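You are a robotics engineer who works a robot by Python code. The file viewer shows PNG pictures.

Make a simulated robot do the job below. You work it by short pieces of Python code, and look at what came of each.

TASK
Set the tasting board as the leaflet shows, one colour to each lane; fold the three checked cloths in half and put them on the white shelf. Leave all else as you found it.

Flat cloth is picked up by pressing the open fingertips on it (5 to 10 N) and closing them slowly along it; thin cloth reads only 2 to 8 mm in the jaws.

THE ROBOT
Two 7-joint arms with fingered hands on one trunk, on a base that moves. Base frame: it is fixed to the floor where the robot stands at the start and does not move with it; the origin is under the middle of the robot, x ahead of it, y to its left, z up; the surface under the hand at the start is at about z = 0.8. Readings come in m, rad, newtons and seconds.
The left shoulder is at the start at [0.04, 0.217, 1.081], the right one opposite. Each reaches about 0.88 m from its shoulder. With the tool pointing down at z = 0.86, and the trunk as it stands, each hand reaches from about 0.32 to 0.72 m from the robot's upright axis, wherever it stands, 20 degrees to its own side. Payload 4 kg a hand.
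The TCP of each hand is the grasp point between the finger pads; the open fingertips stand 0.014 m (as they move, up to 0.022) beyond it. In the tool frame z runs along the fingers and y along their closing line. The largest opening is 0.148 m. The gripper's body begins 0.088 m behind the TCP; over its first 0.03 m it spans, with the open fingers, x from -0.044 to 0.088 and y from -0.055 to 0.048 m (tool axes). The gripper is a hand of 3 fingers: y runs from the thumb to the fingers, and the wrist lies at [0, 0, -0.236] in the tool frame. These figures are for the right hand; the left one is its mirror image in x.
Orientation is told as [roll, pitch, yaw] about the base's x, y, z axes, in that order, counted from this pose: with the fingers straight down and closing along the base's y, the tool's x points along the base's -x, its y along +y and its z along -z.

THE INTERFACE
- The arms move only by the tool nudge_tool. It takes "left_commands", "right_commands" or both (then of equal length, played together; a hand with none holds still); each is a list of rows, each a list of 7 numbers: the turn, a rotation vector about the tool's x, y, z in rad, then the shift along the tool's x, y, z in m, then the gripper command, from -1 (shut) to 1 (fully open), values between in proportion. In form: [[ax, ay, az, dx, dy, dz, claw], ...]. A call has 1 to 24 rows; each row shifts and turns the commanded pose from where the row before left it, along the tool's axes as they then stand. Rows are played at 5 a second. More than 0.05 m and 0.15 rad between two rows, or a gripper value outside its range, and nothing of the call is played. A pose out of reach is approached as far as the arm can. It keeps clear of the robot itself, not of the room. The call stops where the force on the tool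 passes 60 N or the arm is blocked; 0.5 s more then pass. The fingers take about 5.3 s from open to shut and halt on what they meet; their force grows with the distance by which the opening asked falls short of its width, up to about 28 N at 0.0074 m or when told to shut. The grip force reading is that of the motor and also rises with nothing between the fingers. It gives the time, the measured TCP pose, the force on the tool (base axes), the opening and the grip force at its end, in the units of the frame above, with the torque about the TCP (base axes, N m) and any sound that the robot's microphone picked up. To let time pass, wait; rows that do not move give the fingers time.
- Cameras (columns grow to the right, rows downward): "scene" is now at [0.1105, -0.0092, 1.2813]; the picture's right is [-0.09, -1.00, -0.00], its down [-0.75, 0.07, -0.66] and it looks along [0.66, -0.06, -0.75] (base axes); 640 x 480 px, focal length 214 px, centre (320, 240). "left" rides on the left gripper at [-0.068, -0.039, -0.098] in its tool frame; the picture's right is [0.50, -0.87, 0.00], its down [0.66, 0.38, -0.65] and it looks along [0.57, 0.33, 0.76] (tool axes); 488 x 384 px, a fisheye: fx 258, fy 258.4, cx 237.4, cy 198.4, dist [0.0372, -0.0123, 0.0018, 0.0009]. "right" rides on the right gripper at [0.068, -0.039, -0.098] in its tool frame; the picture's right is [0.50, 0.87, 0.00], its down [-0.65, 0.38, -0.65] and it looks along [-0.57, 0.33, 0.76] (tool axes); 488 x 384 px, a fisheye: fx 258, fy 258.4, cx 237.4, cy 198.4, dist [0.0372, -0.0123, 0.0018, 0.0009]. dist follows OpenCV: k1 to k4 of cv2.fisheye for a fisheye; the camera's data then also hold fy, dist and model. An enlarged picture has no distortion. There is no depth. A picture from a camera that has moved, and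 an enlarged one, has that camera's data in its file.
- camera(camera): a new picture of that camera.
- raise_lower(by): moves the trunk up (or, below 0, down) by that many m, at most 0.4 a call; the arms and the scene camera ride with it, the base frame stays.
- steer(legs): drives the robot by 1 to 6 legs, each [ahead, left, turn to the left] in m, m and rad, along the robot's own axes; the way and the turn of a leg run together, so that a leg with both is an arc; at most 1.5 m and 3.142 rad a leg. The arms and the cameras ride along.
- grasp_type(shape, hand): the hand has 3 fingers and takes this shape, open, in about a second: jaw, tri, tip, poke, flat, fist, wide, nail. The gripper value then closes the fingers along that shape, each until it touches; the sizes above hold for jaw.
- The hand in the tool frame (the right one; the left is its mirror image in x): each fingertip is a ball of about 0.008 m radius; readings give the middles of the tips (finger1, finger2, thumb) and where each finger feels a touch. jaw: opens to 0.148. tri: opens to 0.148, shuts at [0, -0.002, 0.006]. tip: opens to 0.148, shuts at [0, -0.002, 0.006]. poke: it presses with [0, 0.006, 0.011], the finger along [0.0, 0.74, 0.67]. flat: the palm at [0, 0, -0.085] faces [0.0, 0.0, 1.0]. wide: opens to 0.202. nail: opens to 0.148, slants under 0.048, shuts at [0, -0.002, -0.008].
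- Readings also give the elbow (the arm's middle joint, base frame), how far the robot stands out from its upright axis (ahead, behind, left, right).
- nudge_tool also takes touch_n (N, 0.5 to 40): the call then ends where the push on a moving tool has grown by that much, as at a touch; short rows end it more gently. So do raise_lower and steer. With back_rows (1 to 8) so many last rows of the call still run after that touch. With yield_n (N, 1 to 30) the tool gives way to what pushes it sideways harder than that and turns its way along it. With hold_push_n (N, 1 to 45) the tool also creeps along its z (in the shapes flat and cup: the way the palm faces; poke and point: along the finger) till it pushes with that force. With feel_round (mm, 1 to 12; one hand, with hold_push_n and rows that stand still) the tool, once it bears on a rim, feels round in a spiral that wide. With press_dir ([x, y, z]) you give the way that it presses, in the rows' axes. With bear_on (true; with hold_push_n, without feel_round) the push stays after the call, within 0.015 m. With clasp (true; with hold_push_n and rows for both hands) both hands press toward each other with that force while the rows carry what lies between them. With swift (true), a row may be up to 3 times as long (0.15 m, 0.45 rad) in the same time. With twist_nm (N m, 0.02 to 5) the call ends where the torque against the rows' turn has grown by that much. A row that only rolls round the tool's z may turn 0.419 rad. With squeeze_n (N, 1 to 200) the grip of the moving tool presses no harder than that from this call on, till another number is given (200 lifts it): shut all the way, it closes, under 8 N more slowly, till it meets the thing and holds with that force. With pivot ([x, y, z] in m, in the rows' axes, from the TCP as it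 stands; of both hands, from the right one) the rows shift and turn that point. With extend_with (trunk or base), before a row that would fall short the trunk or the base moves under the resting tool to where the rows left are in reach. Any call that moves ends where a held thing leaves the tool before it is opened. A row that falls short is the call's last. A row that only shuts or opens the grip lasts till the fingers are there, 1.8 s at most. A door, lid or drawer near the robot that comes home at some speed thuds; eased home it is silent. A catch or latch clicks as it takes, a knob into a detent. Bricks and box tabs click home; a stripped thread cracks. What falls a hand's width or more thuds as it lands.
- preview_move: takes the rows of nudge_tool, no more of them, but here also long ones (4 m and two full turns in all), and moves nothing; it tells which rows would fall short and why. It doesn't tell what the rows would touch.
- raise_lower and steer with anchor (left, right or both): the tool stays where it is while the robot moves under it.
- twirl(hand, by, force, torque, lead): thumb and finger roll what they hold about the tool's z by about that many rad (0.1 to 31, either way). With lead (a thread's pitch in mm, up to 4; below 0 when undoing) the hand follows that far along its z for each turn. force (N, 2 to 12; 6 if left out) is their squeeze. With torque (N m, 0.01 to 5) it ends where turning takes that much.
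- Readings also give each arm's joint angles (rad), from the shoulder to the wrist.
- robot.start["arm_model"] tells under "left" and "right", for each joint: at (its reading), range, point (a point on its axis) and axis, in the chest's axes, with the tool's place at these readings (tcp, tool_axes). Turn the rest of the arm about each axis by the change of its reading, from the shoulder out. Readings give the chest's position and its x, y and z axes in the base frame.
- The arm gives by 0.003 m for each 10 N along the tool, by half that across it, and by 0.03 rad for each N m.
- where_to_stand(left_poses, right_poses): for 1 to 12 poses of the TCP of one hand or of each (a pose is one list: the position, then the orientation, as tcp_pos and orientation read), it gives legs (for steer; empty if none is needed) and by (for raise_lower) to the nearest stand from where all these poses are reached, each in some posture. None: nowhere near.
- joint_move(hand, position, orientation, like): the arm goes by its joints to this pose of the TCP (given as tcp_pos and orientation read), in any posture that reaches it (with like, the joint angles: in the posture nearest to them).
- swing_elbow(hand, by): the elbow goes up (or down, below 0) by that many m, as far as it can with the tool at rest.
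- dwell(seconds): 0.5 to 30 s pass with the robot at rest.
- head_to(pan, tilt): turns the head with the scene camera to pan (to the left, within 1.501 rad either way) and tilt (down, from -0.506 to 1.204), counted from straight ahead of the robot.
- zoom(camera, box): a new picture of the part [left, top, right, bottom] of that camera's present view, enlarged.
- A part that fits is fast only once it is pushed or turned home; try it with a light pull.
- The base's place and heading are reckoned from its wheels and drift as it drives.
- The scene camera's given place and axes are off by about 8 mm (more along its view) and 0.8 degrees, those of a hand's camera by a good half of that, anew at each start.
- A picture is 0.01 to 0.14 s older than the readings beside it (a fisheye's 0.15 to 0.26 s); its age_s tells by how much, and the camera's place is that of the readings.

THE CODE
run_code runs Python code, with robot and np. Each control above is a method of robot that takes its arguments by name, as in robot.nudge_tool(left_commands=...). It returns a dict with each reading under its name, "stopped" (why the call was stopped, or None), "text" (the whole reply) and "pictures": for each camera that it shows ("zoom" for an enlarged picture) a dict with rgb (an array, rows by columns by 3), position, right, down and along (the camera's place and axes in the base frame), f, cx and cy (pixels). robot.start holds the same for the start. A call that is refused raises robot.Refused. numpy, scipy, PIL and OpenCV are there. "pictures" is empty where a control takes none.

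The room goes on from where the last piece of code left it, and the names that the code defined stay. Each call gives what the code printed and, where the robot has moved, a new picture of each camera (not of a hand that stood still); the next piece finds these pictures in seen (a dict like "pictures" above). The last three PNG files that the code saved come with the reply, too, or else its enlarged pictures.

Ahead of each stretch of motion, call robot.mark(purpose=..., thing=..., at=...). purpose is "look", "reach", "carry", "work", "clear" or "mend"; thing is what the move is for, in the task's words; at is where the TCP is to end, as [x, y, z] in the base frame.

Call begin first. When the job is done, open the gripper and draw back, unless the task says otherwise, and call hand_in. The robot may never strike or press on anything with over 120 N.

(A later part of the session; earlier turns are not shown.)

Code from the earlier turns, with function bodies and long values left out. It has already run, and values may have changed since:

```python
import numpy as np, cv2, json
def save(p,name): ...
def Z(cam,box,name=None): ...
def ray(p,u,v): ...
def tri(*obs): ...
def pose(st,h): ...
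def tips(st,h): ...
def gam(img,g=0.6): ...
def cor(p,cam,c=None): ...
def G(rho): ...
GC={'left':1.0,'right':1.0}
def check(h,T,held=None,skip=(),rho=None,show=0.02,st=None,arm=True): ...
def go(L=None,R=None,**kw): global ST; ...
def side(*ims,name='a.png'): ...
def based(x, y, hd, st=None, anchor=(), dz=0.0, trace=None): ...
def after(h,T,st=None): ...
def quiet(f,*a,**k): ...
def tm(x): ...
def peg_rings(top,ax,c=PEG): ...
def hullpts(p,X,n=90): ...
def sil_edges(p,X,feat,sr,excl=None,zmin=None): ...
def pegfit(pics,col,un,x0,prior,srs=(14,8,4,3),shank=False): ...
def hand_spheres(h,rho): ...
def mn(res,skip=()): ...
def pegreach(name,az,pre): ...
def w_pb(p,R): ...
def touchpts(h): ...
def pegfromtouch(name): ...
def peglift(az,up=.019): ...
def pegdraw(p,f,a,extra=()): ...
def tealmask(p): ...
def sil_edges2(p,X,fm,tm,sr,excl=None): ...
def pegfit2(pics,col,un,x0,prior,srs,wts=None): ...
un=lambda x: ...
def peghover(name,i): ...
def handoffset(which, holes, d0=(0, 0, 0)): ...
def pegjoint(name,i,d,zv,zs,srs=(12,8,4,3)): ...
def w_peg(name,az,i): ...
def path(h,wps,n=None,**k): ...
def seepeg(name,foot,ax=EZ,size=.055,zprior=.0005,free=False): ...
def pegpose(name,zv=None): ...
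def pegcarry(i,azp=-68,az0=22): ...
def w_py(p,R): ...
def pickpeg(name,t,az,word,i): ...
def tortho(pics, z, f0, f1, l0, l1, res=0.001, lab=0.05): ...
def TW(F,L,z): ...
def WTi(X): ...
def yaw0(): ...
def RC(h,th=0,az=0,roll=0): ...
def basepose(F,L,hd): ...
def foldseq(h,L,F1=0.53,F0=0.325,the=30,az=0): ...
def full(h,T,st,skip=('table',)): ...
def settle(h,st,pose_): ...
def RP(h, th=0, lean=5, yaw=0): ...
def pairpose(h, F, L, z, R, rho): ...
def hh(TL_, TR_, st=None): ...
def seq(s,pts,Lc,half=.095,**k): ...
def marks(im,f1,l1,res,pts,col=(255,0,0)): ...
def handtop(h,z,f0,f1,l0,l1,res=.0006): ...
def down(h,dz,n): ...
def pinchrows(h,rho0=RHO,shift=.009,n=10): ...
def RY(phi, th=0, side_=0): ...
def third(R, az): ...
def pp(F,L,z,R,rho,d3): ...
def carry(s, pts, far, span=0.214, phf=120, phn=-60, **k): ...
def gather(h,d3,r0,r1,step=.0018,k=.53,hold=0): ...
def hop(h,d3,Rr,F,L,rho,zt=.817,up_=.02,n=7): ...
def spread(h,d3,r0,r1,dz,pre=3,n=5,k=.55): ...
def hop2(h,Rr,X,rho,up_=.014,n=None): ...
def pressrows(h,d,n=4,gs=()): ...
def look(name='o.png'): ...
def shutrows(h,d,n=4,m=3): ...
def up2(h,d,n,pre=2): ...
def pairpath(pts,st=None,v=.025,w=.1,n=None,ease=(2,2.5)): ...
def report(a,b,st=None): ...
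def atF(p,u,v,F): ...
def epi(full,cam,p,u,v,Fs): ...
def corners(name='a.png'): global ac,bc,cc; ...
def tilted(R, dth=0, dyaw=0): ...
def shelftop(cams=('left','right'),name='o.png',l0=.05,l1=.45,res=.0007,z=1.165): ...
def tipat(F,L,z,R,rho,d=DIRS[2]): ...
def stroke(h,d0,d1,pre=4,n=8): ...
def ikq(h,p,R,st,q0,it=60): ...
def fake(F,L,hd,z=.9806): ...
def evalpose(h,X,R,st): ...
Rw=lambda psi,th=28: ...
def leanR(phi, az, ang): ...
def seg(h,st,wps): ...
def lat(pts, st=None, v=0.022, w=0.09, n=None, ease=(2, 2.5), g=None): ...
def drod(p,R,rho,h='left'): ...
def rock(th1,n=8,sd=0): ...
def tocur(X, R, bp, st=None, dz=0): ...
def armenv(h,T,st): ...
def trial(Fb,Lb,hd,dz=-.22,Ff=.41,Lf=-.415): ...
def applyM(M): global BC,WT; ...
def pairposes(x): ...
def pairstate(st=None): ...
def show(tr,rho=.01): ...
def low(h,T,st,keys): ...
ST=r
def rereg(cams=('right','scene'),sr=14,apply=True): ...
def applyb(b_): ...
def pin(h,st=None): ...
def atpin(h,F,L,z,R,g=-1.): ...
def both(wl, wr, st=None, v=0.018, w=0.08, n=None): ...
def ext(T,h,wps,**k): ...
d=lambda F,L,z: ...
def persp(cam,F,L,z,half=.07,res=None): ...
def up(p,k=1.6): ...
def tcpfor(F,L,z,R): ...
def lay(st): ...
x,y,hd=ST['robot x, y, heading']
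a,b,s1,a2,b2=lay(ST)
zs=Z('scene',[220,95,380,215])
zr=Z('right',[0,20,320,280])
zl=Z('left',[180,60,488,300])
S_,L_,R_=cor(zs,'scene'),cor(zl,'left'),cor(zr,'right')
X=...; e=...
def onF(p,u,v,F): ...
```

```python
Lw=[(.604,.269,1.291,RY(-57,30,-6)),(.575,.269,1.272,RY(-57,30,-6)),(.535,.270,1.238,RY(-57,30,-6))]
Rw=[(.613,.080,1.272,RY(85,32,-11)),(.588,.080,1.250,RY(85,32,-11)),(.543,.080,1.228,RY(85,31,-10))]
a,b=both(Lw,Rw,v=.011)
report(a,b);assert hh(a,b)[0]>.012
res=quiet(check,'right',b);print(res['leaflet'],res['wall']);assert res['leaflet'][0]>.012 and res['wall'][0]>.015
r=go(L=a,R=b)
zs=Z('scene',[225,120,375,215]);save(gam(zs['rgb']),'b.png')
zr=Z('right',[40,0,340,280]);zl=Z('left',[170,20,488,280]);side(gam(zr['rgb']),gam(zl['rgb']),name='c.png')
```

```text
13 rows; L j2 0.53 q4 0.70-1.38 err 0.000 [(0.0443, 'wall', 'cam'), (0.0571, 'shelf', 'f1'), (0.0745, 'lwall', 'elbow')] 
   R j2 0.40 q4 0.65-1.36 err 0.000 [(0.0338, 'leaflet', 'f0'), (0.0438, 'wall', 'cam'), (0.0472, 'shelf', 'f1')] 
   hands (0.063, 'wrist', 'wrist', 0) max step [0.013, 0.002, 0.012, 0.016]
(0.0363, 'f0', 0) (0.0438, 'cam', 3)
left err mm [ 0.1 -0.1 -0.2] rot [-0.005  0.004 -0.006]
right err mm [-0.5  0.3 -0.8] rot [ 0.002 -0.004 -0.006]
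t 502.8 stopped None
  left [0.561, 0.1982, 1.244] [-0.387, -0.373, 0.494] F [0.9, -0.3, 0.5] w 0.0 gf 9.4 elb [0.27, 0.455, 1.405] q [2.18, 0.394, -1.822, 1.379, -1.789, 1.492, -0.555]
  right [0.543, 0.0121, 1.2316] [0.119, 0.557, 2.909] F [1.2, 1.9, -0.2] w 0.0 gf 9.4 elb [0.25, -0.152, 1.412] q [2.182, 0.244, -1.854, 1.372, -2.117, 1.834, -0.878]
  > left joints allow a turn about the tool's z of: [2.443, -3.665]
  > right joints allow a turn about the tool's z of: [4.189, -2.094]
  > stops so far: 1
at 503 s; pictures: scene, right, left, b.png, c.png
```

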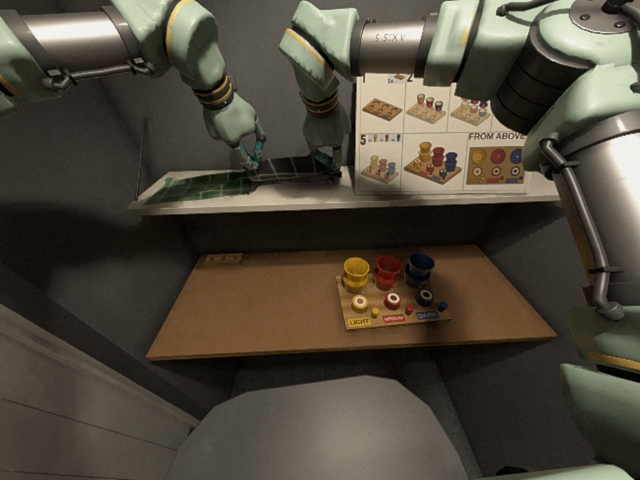

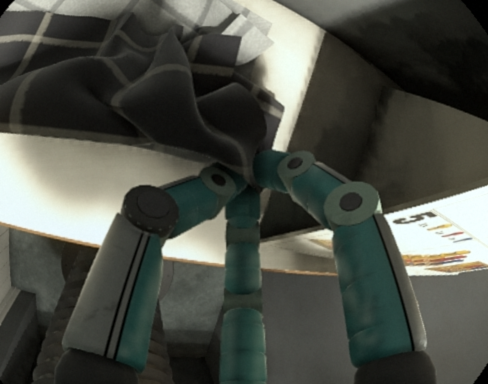

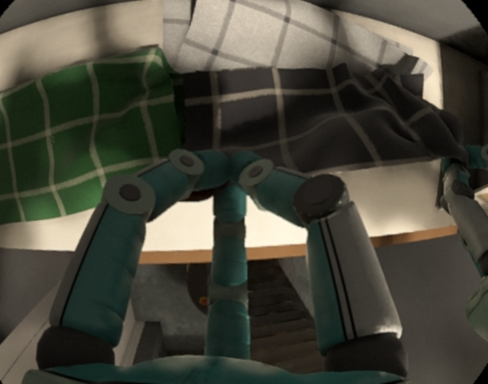

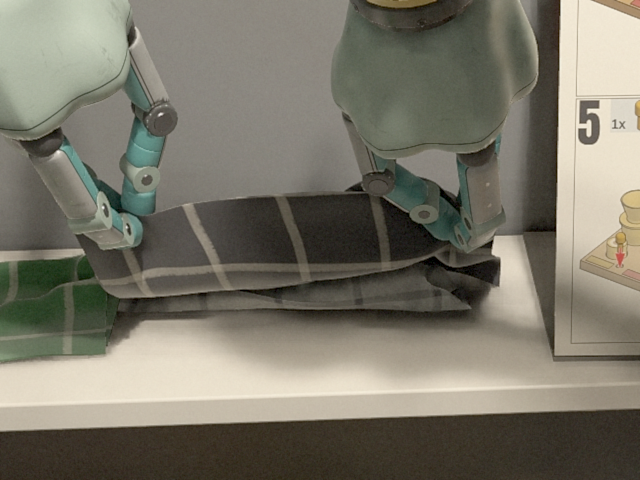

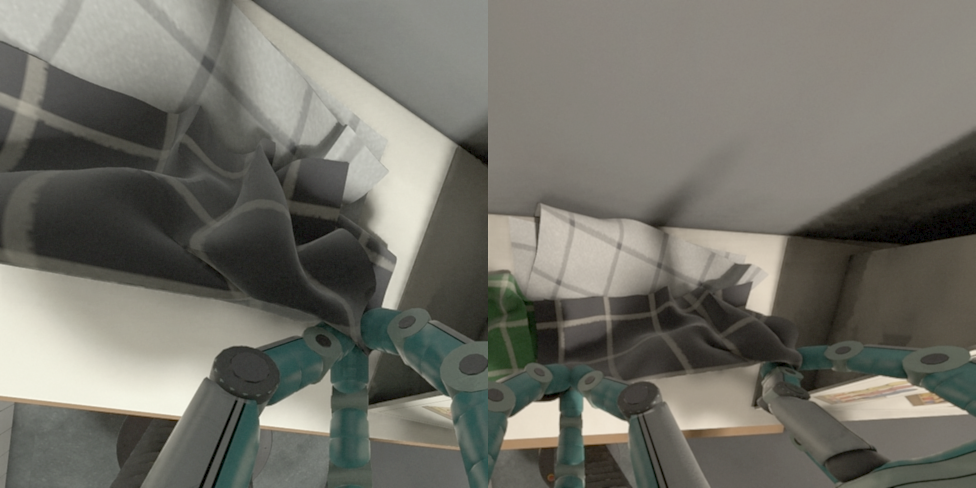

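```python
Lw=[(.497,.268,1.208,RY(-57,28,-6)),(.473,.267,1.186,RY(-57,26,-6))]
Rw=[(.502,.078,1.205,RY(85,29,-10)),(.471,.076,1.186,RY(85,27,-10))]
a,b=both(Lw,Rw,v=.011)
report(a,b);assert hh(a,b)[0]>.012
res=quiet(check,'right',b);print(res['leaflet'],res['shelf']);assert res['leaflet'][0]>.012 and res['shelf'][0]>.003
r=go(L=a,R=b)
zs=Z('scene',[225,135,375,225]);save(gam(zs['rgb']),'b.png')
shelftop(l0=-.02,l1=.38,z=1.17)
```

```text
10 rows; L j3 0.74 q4 1.37-1.69 err 0.000 [(0.008, 'shelf', 'f1'), (0.0525, 'lwall', 'elbow'), (0.1127, 'wall', 'cam')] 
   R j2 0.64 q4 1.37-1.68 err 0.000 [(0.0098, 'shelf', 'f1'), (0.0313, 'leaflet', 'f0'), (0.1138, 'wall', 'cam')] 
   hands (0.067, 'wrist', 'wrist', 5) max step [0.011, 0.01, 0.011, 0.01]
(0.0338, 'f0', 10) (0.0107, 'f1', 10)
left err mm [ 0.2 -0.4 -0.5] rot [ 0.003 -0.002  0.002]
right err mm [ 0.2 -0.4 -0.2] rot [ 0.003 -0.003  0.006]
t 505.2 stopped None
  left [0.4997, 0.2025, 1.1919] [-0.339, -0.325, 0.485] F [0.4, 0.0, 0.1] w 0.0 gf 9.2 elb [0.264, 0.486, 1.395] q [2.169, 0.485, -1.827, 1.689, -1.838, 1.482, -0.326]
  right [0.4721, 0.0163, 1.1906] [0.126, 0.487, 2.925] F [1.1, 1.8, -0.5] w 0.0 gf 9.3 elb [0.2431, -0.182, 1.409] q [2.183, 0.33, -1.826, 1.689, -2.103, 1.878, -0.686]
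  > left joints allow a turn about the tool's z of: [2.618, -3.84]
  > right joints allow a turn about the tool's z of: [4.189, -2.269]
  > stops so far: 1
at 507 s; pictures: scene, right, left, b.png, o.png
```

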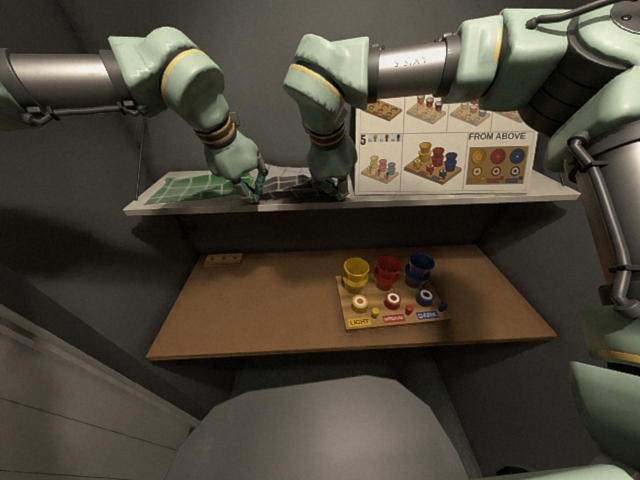

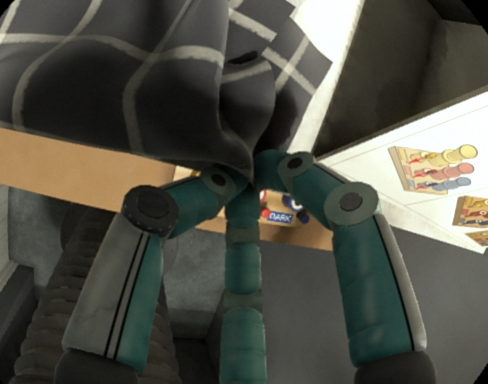

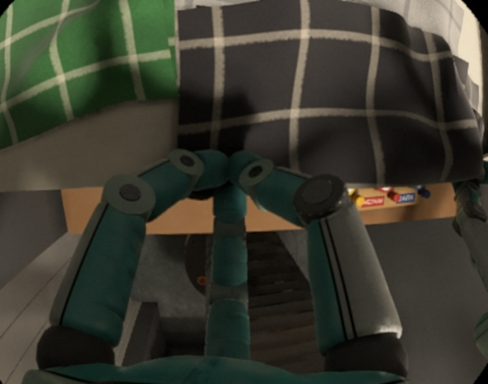

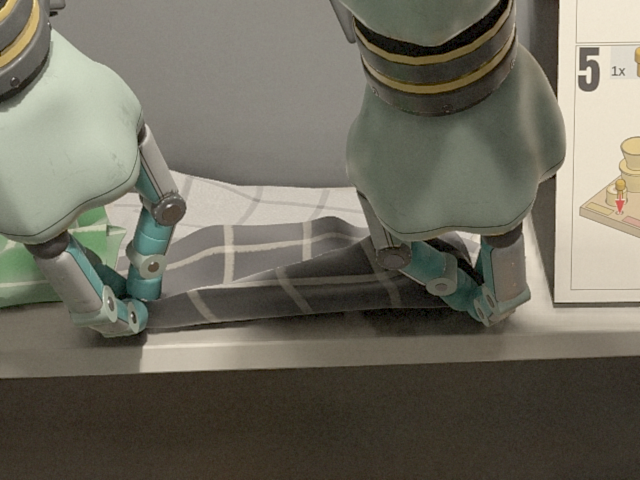

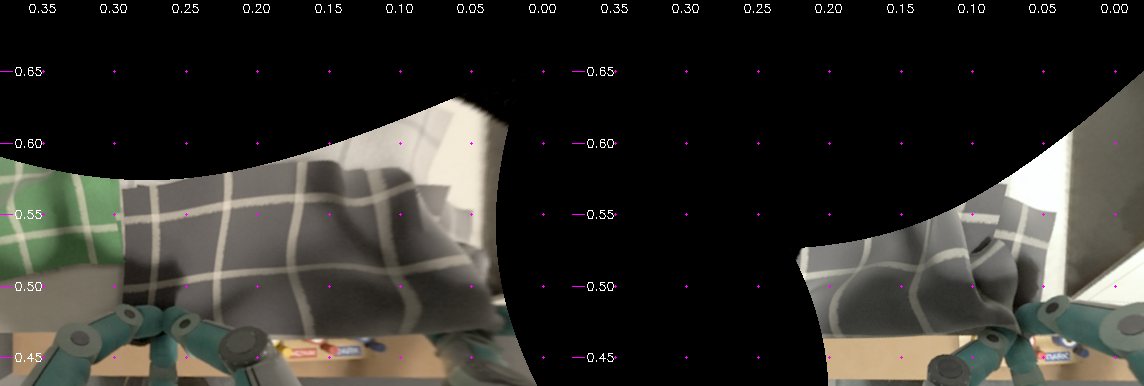

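```python
pa,Ra=pose(ST,'left');pb,Rb=pose(ST,'right')
a=[(pa,Ra,-1.)];b=[(pb,Rb,-1.)]
a=ext(a,'left',[(pa+d(0,0,.001),Ra,G(.014)),(pa+d(-.003,0,.004),Ra,G(.021))],n=5,ease=False);a+=[a[-1]]*2
b=ext(b,'right',[(pb+d(0,0,.001),Rb,G(.014)),(pb+d(-.003,0,.004),Rb,G(.021))],n=5,ease=False);b+=[b[-1]]*2
a=ext(a,'left',[(pa+d(-.012,0,.035),Ra),(TW(.515,.275,1.262),RY(-60,24,-6),G(.023))],n=8)
b=ext(b,'right',[(pb+d(-.012,0,.035),Rb),(TW(.515,.088,1.258),RY(95,26,-9),G(.022))],n=8)
report(a,b);assert hh(a,b)[0]>.012
res=quiet(check,'right',b);print(res['leaflet'],res['shelf']);assert res['leaflet'][0]>.01 and res['shelf'][0]>.001
robot.mark(purpose='clear',thing='dark checked cloth',at=[round(float(x),3) for x in TW(.515,.18,1.26)])
r=go(L=a,R=b)
zs=Z('scene',[235,145,365,215]);save(gam(zs['rgb']),'b.png')
shelftop(l0=-.02,l1=.38,z=1.168)
```

```text
15 rows; L j1 0.72 q4 1.27-1.69 err 0.000 [(0.0074, 'shelf', 'f1'), (0.0533, 'lwall', 'elbow'), (0.1159, 'wall', 'cam')] 
   R j2 0.62 q4 1.29-1.69 err 0.000 [(0.0094, 'shelf', 'f1'), (0.0307, 'leaflet', 'f0'), (0.1307, 'wall', 'cam')] 
   hands (0.068, 'f2', 'f2', 11) max step [0.021, 0.015, 0.022, 0.044]
(0.0304, 'f0', 9) (0.0101, 'f1', 2)
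left err mm [-0.1  0.1  0.5] rot [-0.002 -0.     0.003]
right err mm [-0.8 -0.4  0.4] rot [-0.001  0.002  0.001]
t 513.1 stopped None
  left [0.5451, 0.2047, 1.2625] [-0.307, -0.309, 0.429] F [0.3, 0.6, -0.3] w 0.0288 gf 0.0 elb [0.264, 0.444, 1.418] q [2.222, 0.363, -1.836, 1.278, -1.707, 1.63, -0.74]
  right [0.5213, 0.0186, 1.2584] [0.199, 0.436, 3.115] F [0.4, 1.2, -0.4] w 0.0274 gf 0.0 elb [0.237, -0.142, 1.433] q [2.253, 0.216, -1.876, 1.293, -1.981, 1.894, -1.176]
  > left joints allow a turn about the tool's z of: [2.094, -3.84]
  > right joints allow a turn about the tool's z of: [4.538, -1.745]
  > stops so far: 1
at 513 s; pictures: scene, right, left, b.png, o.png
```

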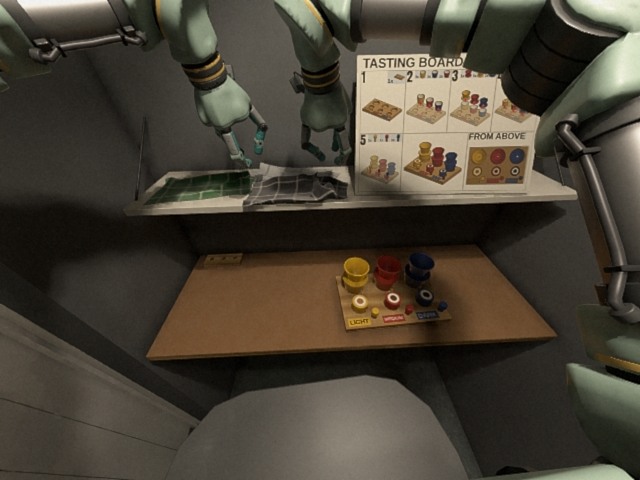

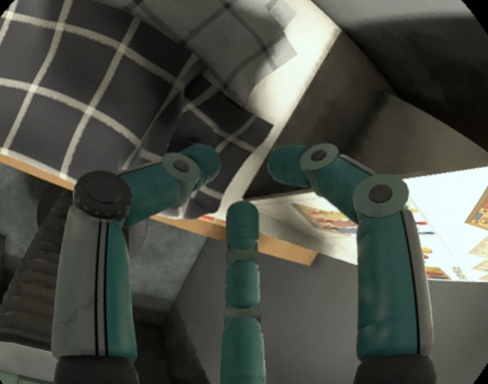

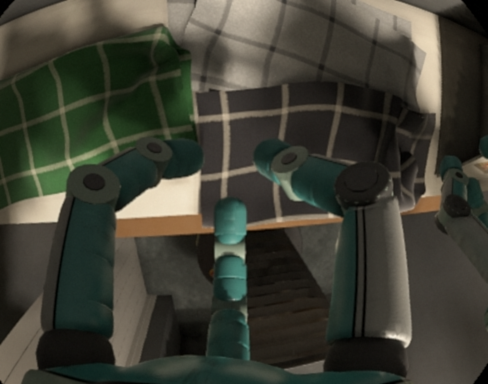

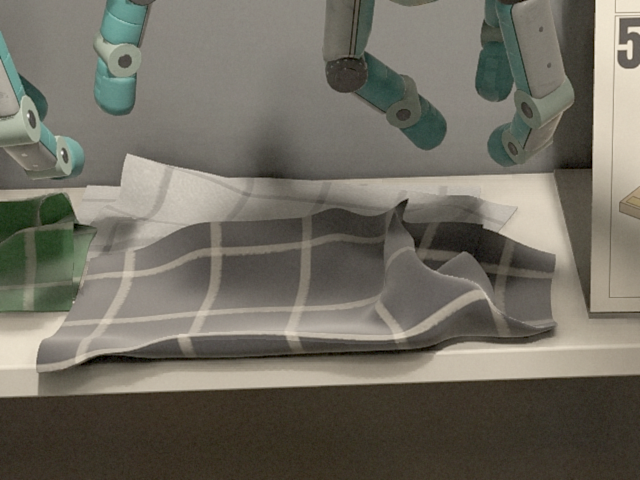

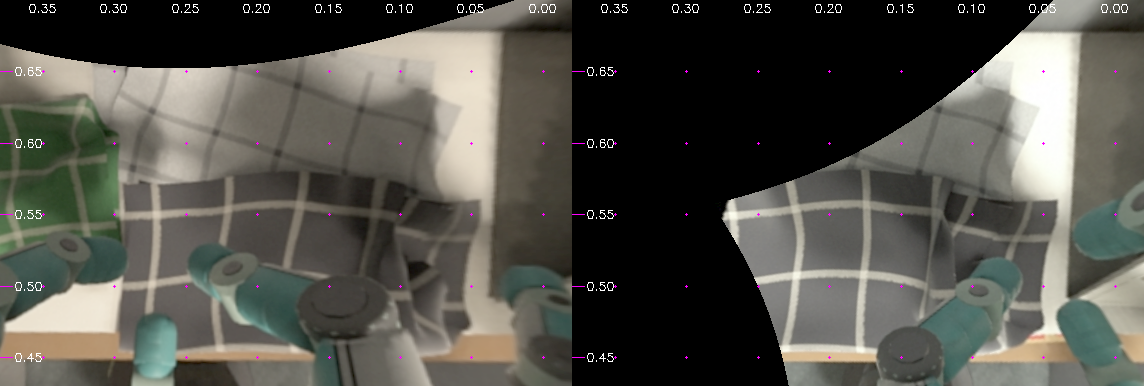

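```python
pL_=persp('left',.55,.10,1.175,.10);pR_=persp('right',.55,.10,1.175,.11);pS_=persp('scene',.53,.10,1.18,.09)
save(up(pL_,1.8),'a.png');save(up(pR_,1.8),'b.png');save(up(pS_),'c.png')
```

```text
at 513 s; pictures: a.png, b.png, c.png
```

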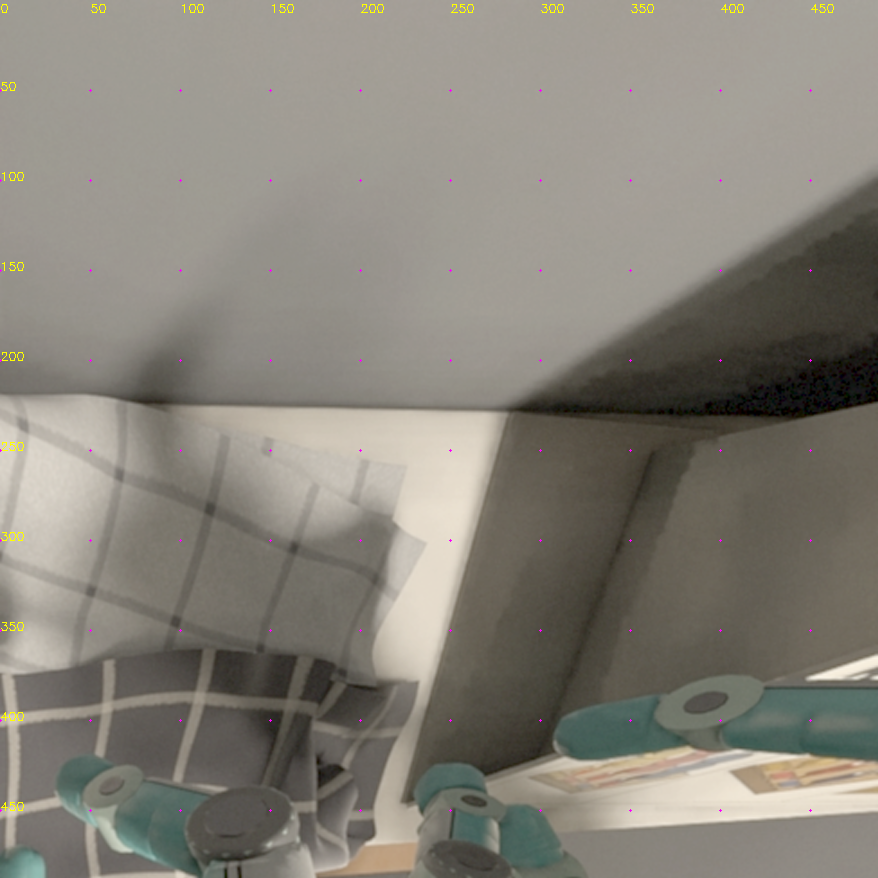

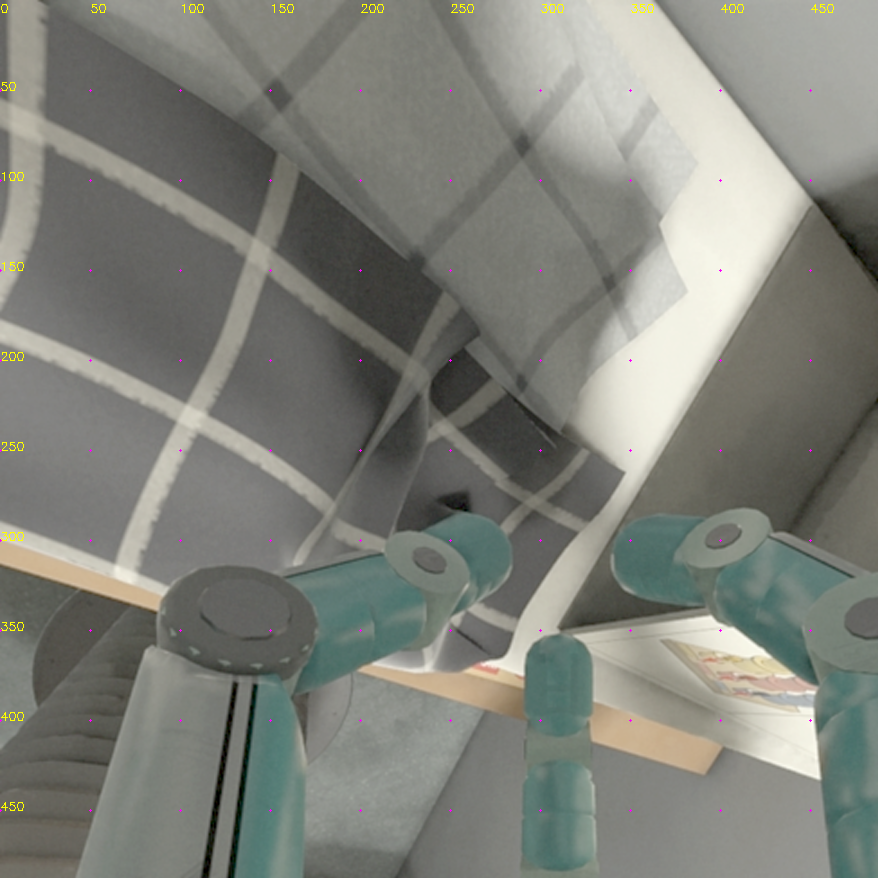

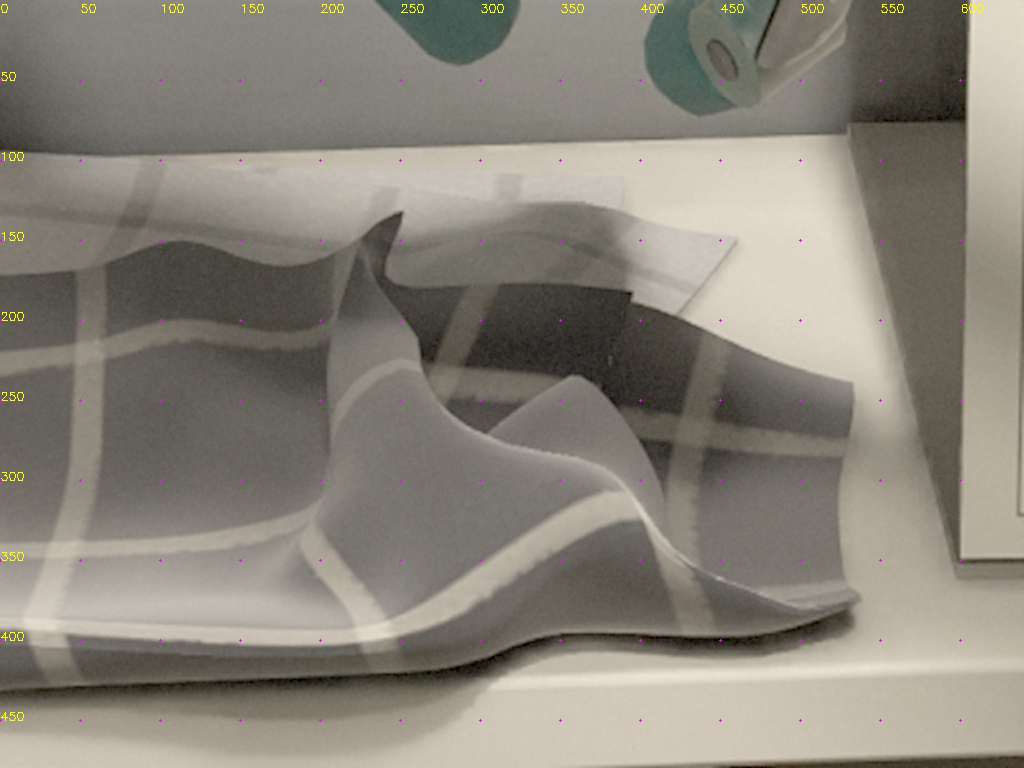

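```python
for nm,obs in {'ridge back end':[(pL_,186,369),(pR_,266,186),(pS_,251,132)],'ridge v-100':[(pL_,176,393),(pR_,238,212),(pS_,225,160)],'ridge v-50':[(pL_,176,446),(pR_,218,303),(pS_,258,228)],'top corner':[(pL_,210,381),(pR_,308,245),(pS_,395,182)],'bottom corner':[(pL_,232,379),(pR_,347,262),(pS_,533,239)],'hood 2':[(pL_,188,425),(pS_,360,235)],'white top corner':[(pL_,237,301),(pR_,382,162),(pS_,461,148)],'white bottom corner':[(pL_,226,259),(pR_,387,90),(pS_,388,110)],'white x':[(pL_,164,305),(pR_,291,80)],'white x2':[(pL_,208,322),(pR_,339,158)],'hem u125':[(pL_,117,361),(pR_,160,90),(pS_,57,167)],'x v-50 u125':[(pR_,106,233),(pS_,40,342)]}.items():
    X,e=tri(*obs);print(nm,np.round(WTi(X),4),e)
print('nose',[np.round(onF(pS_,u,v,.455),3).tolist() for u,v in ((35,395),(235,393),(390,312),(535,375))])
```

```text
ridge back end [0.5668 0.1172 1.1951] [0.0009, 0.0007, 0.0007]
ridge v-100 [0.5481 0.1245 1.1958] [0.0001, 0.0004, 0.0003]
ridge v-50 [0.5015 0.1166 1.1971] [0.0007, 0.0018, 0.0013]
top corner [0.5562 0.0782 1.1824] [0.0028, 0.0021, 0.0021]
bottom corner [0.5605 0.0369 1.163 ] [0.0012, 0.0005, 0.0012]
hood 2 [0.5188 0.0926 1.1838] [0.0034, 0.0034]
white top corner [0.6279 0.0493 1.1626] [0.001, 0.0003, 0.001]
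white bottom corner [0.6595 0.0693 1.1632] [0.0009, 0.0002, 0.0007]
white x [0.6257 0.1224 1.1633] [0.0007, 0.0007]
white x2 [0.6105 0.0786 1.1656] [0.0003, 0.0003]
hem u125 [0.5771 0.1728 1.1828] [0.0005, 0.0001, 0.0004]
x v-50 u125 [0.5069 0.1763 1.1645] [0.0001, 0.0001]
nose [[0.455, 0.175, 1.177], [0.455, 0.126, 1.176], [0.455, 0.089, 1.196], [0.455, 0.053, 1.178]]
at 513 s; pictures: none, as the robot has not moved
```

```python
Rr=RY(90,18,-4);f2=np.array([-.866*.023,.5*.023,.006])
at2=lambda F,L,z,R:TW(F,L,z)-R@f2
a=path('left',[(TW(.46,.34,1.265),RY(-65,18,-5)),(TW(.34,.37,1.26),RY(-75,10,0),G(.04))],n=13)
b=path('right',[(at2(.490,.115,1.235,Rr),Rr,G(.023)),(at2(.488,.155,1.205,Rr),Rr,G(.023)),(at2(.488,.158,1.177,Rr),Rr,G(.023))],n=13)
report(a,b);assert hh(a,b)[0]>.012
robot.mark(purpose='work',thing='dark checked cloth',at=[round(float(x),3) for x in at2(.50,.158,1.174,Rr)])
r=go(L=a,R=b)
pd=[float(x) for x in pose(ST,'right')[1].T@np.array([0,0,-1.])]
r=go(R=stroke('right',(0,0,-.003),(.014,0,0),pre=4,n=6),hold_push_n=4,press_dir=pd)
print(np.round(WTi(tips(ST,'right')),4))
zs=Z('scene',[235,145,365,215]);save(gam(zs['rgb']),'b.png')
save(handtop('right',1.168,.43,.66,.0,.32,res=.0004),'a.png')
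```

```text
13 rows; L j1 0.49 q4 1.27-1.76 err 0.000 [(0.0662, 'lwall', 'elbow'), (0.0769, 'shelf', 'f1'), (0.1161, 'wall', 'cam')] 
   R j2 0.46 q4 1.10-1.29 err 0.000 [(0.0057, 'shelf', 'f1'), (0.0421, 'leaflet', 'f1'), (0.1205, 'wall', 'cam')] 
   hands (0.069, 'f2', 'f2', 0) max step [0.028, 0.041, 0.013, 0.043]
left err mm [ 1.   0.8 -0.9] rot [ 0.001 -0.004 -0.001]
right err mm [ 1.4  0.4 -0.1] rot [-0.003  0.003 -0.005]
t 516.8 stopped None
  left [0.3842, 0.3212, 1.2591] [-0.045, -0.173, 0.141] F [0.2, 0.0, -0.1] w 0.0626 gf 0.1 elb [0.18, 0.551, 1.444] q [2.48, 0.672, -1.943, 1.766, -1.621, 1.913, -1.007]
  right [0.524, 0.1018, 1.188] [0.073, 0.312, 3.014] F [0.1, 0.8, 0.0] w 0.0292 gf 0.1 elb [0.273, -0.089, 1.389] q [2.096, 0.07, -1.819, 1.159, -1.916, 1.857, -1.038]
  > left joints allow a turn about the tool's z of: [1.92, -4.014]
  > right joints allow a turn about the tool's z of: [4.363, -1.92]
  > stops so far: 1
right err mm [-1.7  0.6 -3.1] rot [-0.002  0.    -0.001]
t 519.4 stopped None
  right [0.5362, 0.1007, 1.1819] [0.075, 0.312, 3.014] F [-1.4, 1.0, 5.7] w 0.0288 gf 0.0 elb [0.277, -0.082, 1.381] q [2.075, 0.049, -1.833, 1.093, -1.916, 1.845, -1.079]
  > right joints allow a turn about the tool's z of: [4.363, -1.92]
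  > stops so far: 1
[[0.5386 0.1593 1.1829]
 [0.5017 0.1593 1.1705]
 [0.5216 0.1936 1.1741]]
at 520 s; pictures: scene, right, left, b.png, a.png
```

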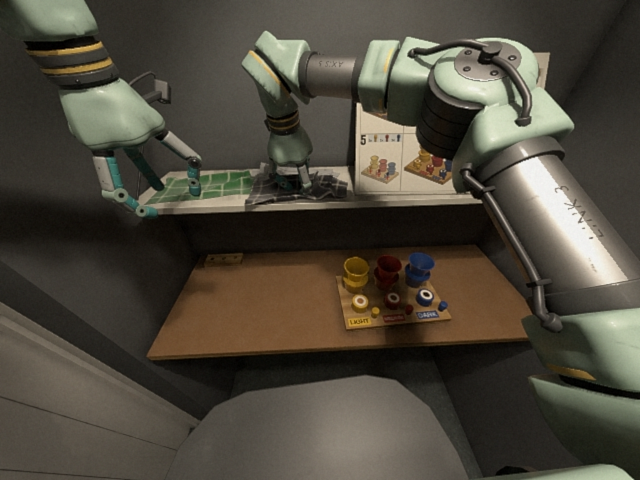

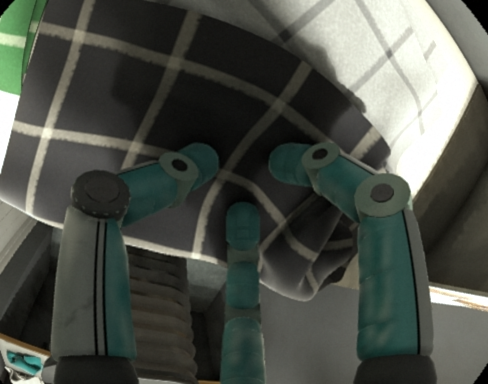

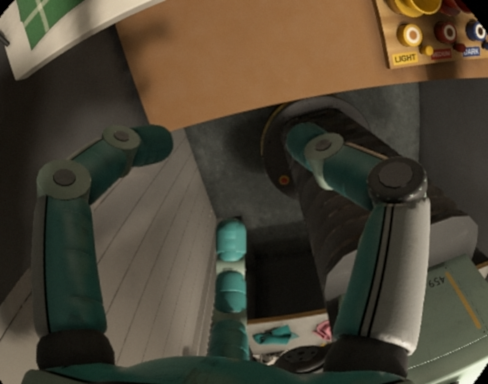

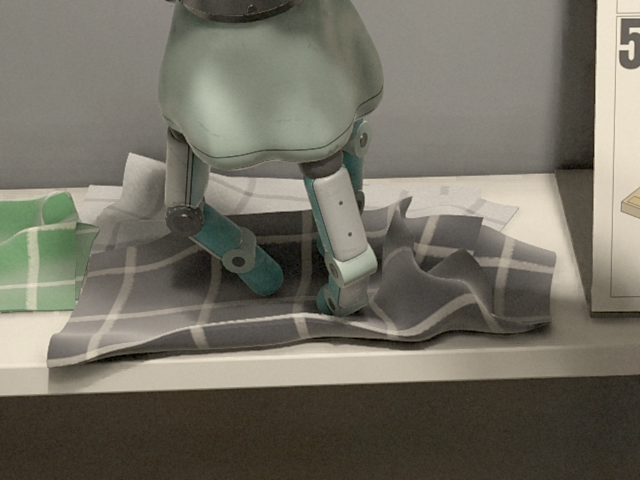

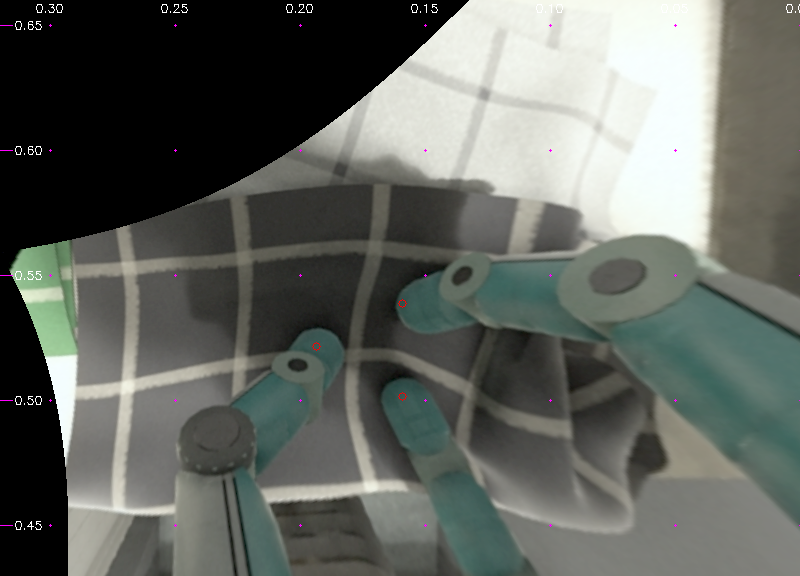

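```python
R1=RY(90,16,-4);R2=RY(90,16,-7)
b=path('right',[(at2(.501,.156,1.1795,R1),R1),(at2(.500,.125,1.1795,R1),R1),(at2(.500,.072,1.1795,R2),R2)],v=.008)
print(full('right',b,ST));res=quiet(check,'right',b);print(res['leaflet']);assert res['leaflet'][0]>.012
robot.mark(purpose='work',thing='dark checked cloth',at=[round(float(x),3) for x in b[-1][0]])
r=go(R=b)
print(np.round(WTi(tips(ST,'right')),4))
zs=Z('scene',[235,145,365,215]);save(gam(zs['rgb']),'b.png')
save(handtop('right',1.17,.43,.66,.0,.28,res=.0004),'a.png')
```

```text
j2 0.44 q4 1.03-1.23 err 0.000 [(-0.0004, 'shelf', 'f1'), (0.0372, 'leaflet', 'fore'), (0.1046, 'wall', 'cam')]
(0.0368, 'f0', 14)
right err mm [ 1.2 -1.2 -3.6] rot [ 0.007 -0.001  0.002]
t 522.8 stopped None
  right [0.5257, 0.0136, 1.1858] [0.115, 0.279, 3.018] F [-0.1, 0.9, -0.3] w 0.0295 gf 0.1 elb [0.263, -0.15, 1.392] q [2.121, 0.236, -1.885, 1.248, -1.908, 1.868, -1.141]
  > right joints allow a turn about the tool's z of: [4.538, -1.745]
  > stops so far: 1
[[0.5389 0.0715 1.1865]
 [0.501  0.0707 1.1754]
 [0.5218 0.1055 1.177 ]]
at 523 s; pictures: scene, right, b.png, a.png
```

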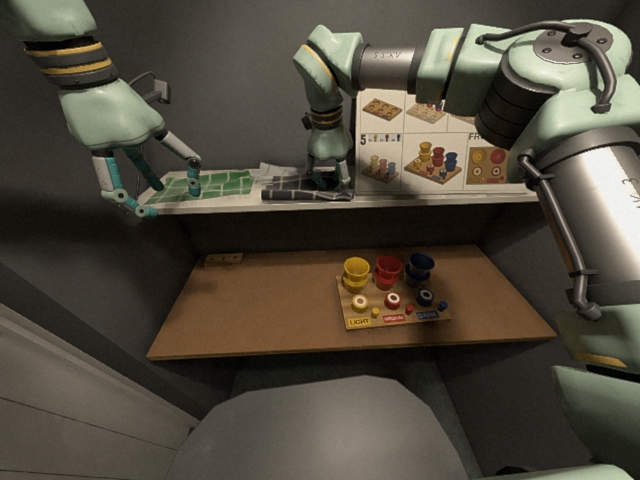

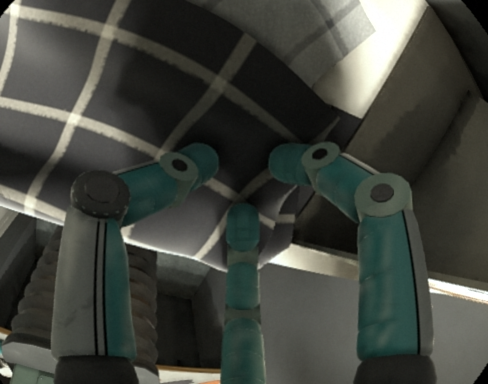

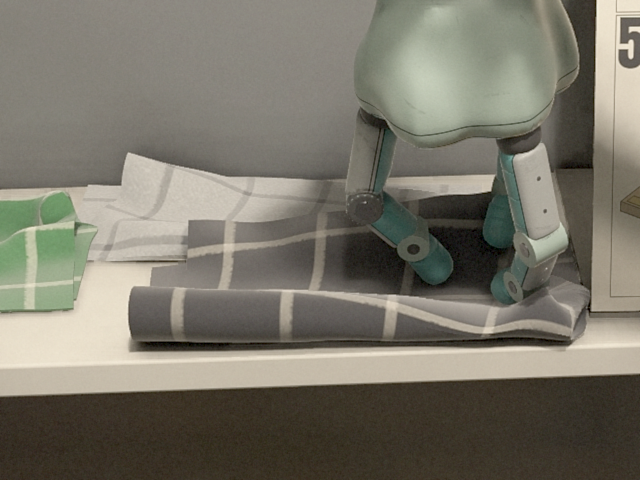

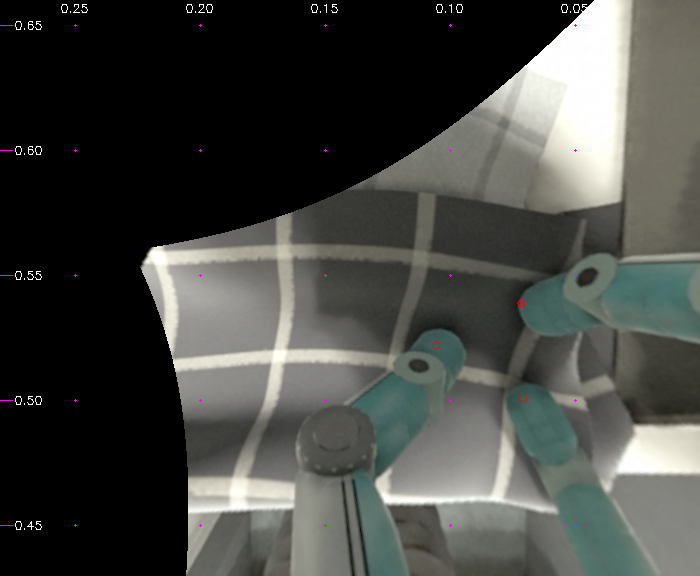

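```python
pb,Rb=pose(ST,'right');R1=RY(90,20,0)
b=path('right',[(pb+d(0,.003,.025),Rb),(at2(.503,.13,1.222,R1),R1),(at2(.503,.195,1.212,R1),R1)],v=.018)
print(full('right',b,ST));report([(*pose(ST,'left'),GC['left'])]*len(b),b)
robot.mark(purpose='mend',thing='dark checked cloth',at=[round(float(x),3) for x in at2(.503,.245,1.172,R1)])
r=go(R=b)
zs=Z('scene',[245,145,375,215]);save(gam(zs['rgb']),'b.png')
save(handtop('right',1.168,.43,.68,.0,.33,res=.0004),'a.png')
zs2=Z('scene',[315,165,365,205]);zr=Z('right',[260,80,440,280]);side(gam(zs2['rgb']),gam(zr['rgb']),name='c.png')
```

```text
j2 0.38 q4 0.96-1.24 err 0.000 [(0.0044, 'shelf', 'f1'), (0.0341, 'leaflet', 'fore'), (0.1033, 'wall', 'cam')]
11 rows; L j1 0.49 q4 1.76-1.76 err 0.000 [(0.0991, 'lwall', 'fore'), (0.132, 'shelf', 'f0'), (0.2629, 'wall', 'cam')] 
   R j2 0.38 q4 0.96-1.24 err 0.000 [(0.0044, 'shelf', 'f1'), (0.0341, 'leaflet', 'fore'), (0.1033, 'wall', 'cam')] 
   hands (0.09, 'cam', 'wrist', 11) max step [0.0, 0.0, 0.02, 0.038]
right err mm [-0.1 -0.  -0.7] rot [-0.006  0.004 -0.004]
t 525.3 stopped None
  right [0.5413, 0.136, 1.2238] [0.007, 0.346, 3.016] F [0.4, 0.8, -0.6] w 0.0295 gf 0.1 elb [0.268, -0.054, 1.397] q [2.126, -0.024, -1.806, 0.963, -1.862, 1.84, -1.129]
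  > right joints allow a turn about the tool's z of: [4.363, -1.745]
  > stops so far: 1
at 525 s; pictures: scene, right, b.png, a.png, c.png
```

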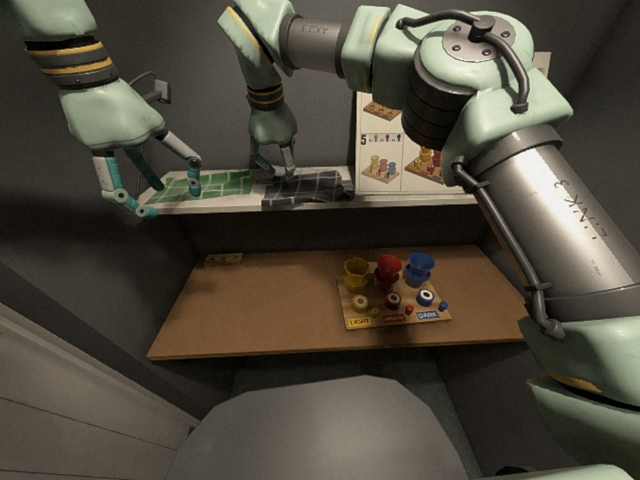

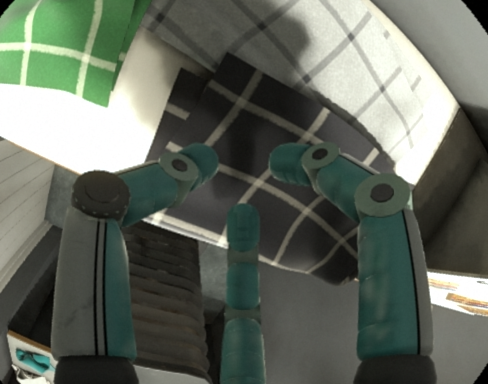

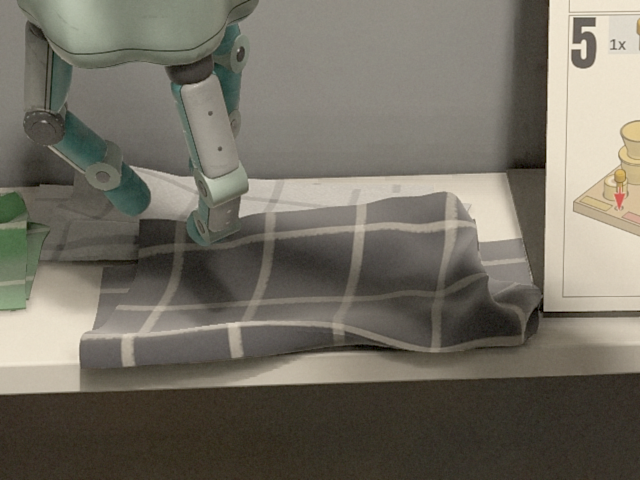

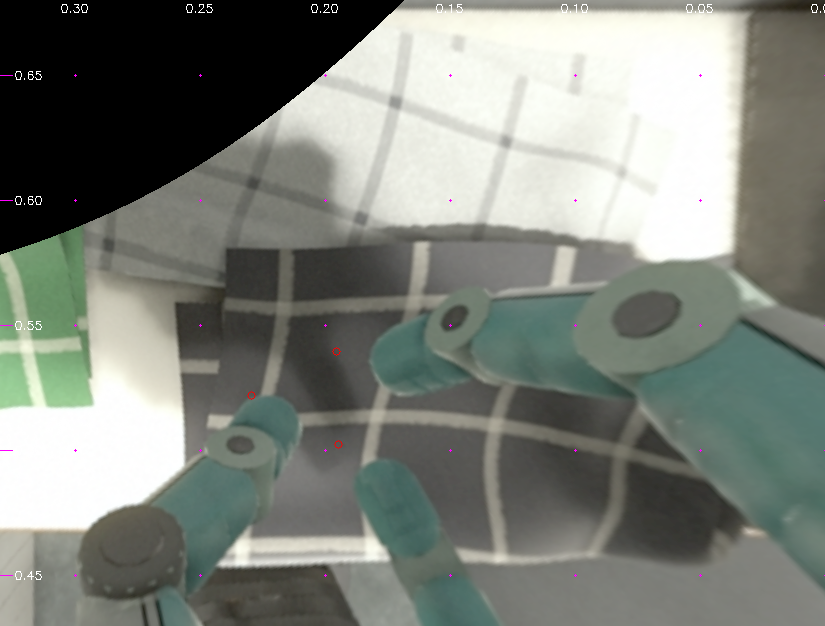

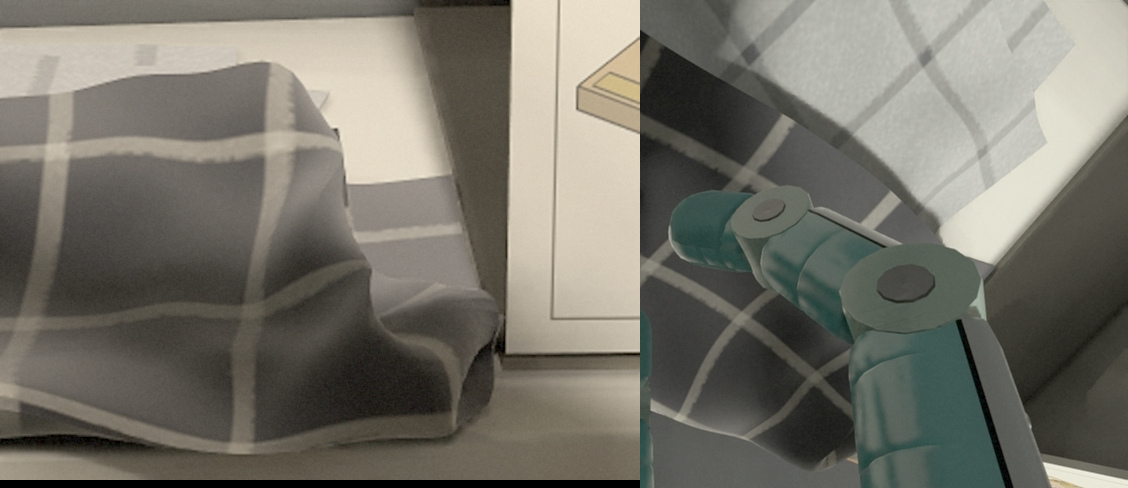

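```python
R1=RY(90,22,4)
b=path('right',[(at2(.513,.200,1.192,R1),R1),(at2(.514,.200,1.1765,R1),R1)],v=.01)
print(full('right',b,ST))
r=go(R=b)
pd=[float(x) for x in pose(ST,'right')[1].T@np.array([0,0,-1.])]
r=go(R=stroke('right',(0,0,-.004),(.002,.039,0),pre=4,n=10),hold_push_n=3,press_dir=pd)
print(np.round(WTi(tips(ST,'right')),4))
zs=Z('scene',[245,145,375,215]);save(gam(zs['rgb']),'b.png')
save(handtop('right',1.168,.43,.68,.0,.33,res=.0004),'a.png')
zs2=Z('scene',[305,165,360,206]);save(gam(zs2['rgb']),'c.png')
```

```text
j2 0.37 q4 0.96-1.10 err 0.000 [(0.0056, 'shelf', 'f1'), (0.082, 'leaflet', 'fore'), (0.1083, 'wall', 'cam')]
right err mm [0.2 0.3 0.4] rot [ 0.001 -0.005  0.008]
t 526.8 stopped None
  right [0.5523, 0.1396, 1.1907] [-0.072, 0.389, 3.025] F [0.5, 0.8, -0.4] w 0.0295 gf 0.1 elb [0.28, -0.083, 1.375] q [2.051, 0.052, -1.756, 1.11, -1.902, 1.686, -0.983]
  > right joints allow a turn about the tool's z of: [4.363, -1.92]
  > stops so far: 1
right err mm [ 0.3 -1.  -2.5] rot [-0.002  0.    -0.001]
t 530.2 stopped None
  right [0.5594, 0.1771, 1.1842] [-0.07, 0.389, 3.025] F [0.1, -1.0, 4.2] w 0.0302 gf 0.1 elb [0.283, -0.04, 1.366] q [2.028, -0.066, -1.763, 0.962, -1.894, 1.688, -1.012]
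  > right joints allow a turn about the tool's z of: [4.189, -1.92]
  > stops so far: 1
[[0.5528 0.2391 1.1852]
 [0.516  0.2378 1.1692]
 [0.5343 0.2732 1.1797]]
at 530 s; pictures: scene, right, b.png, a.png, c.png
```

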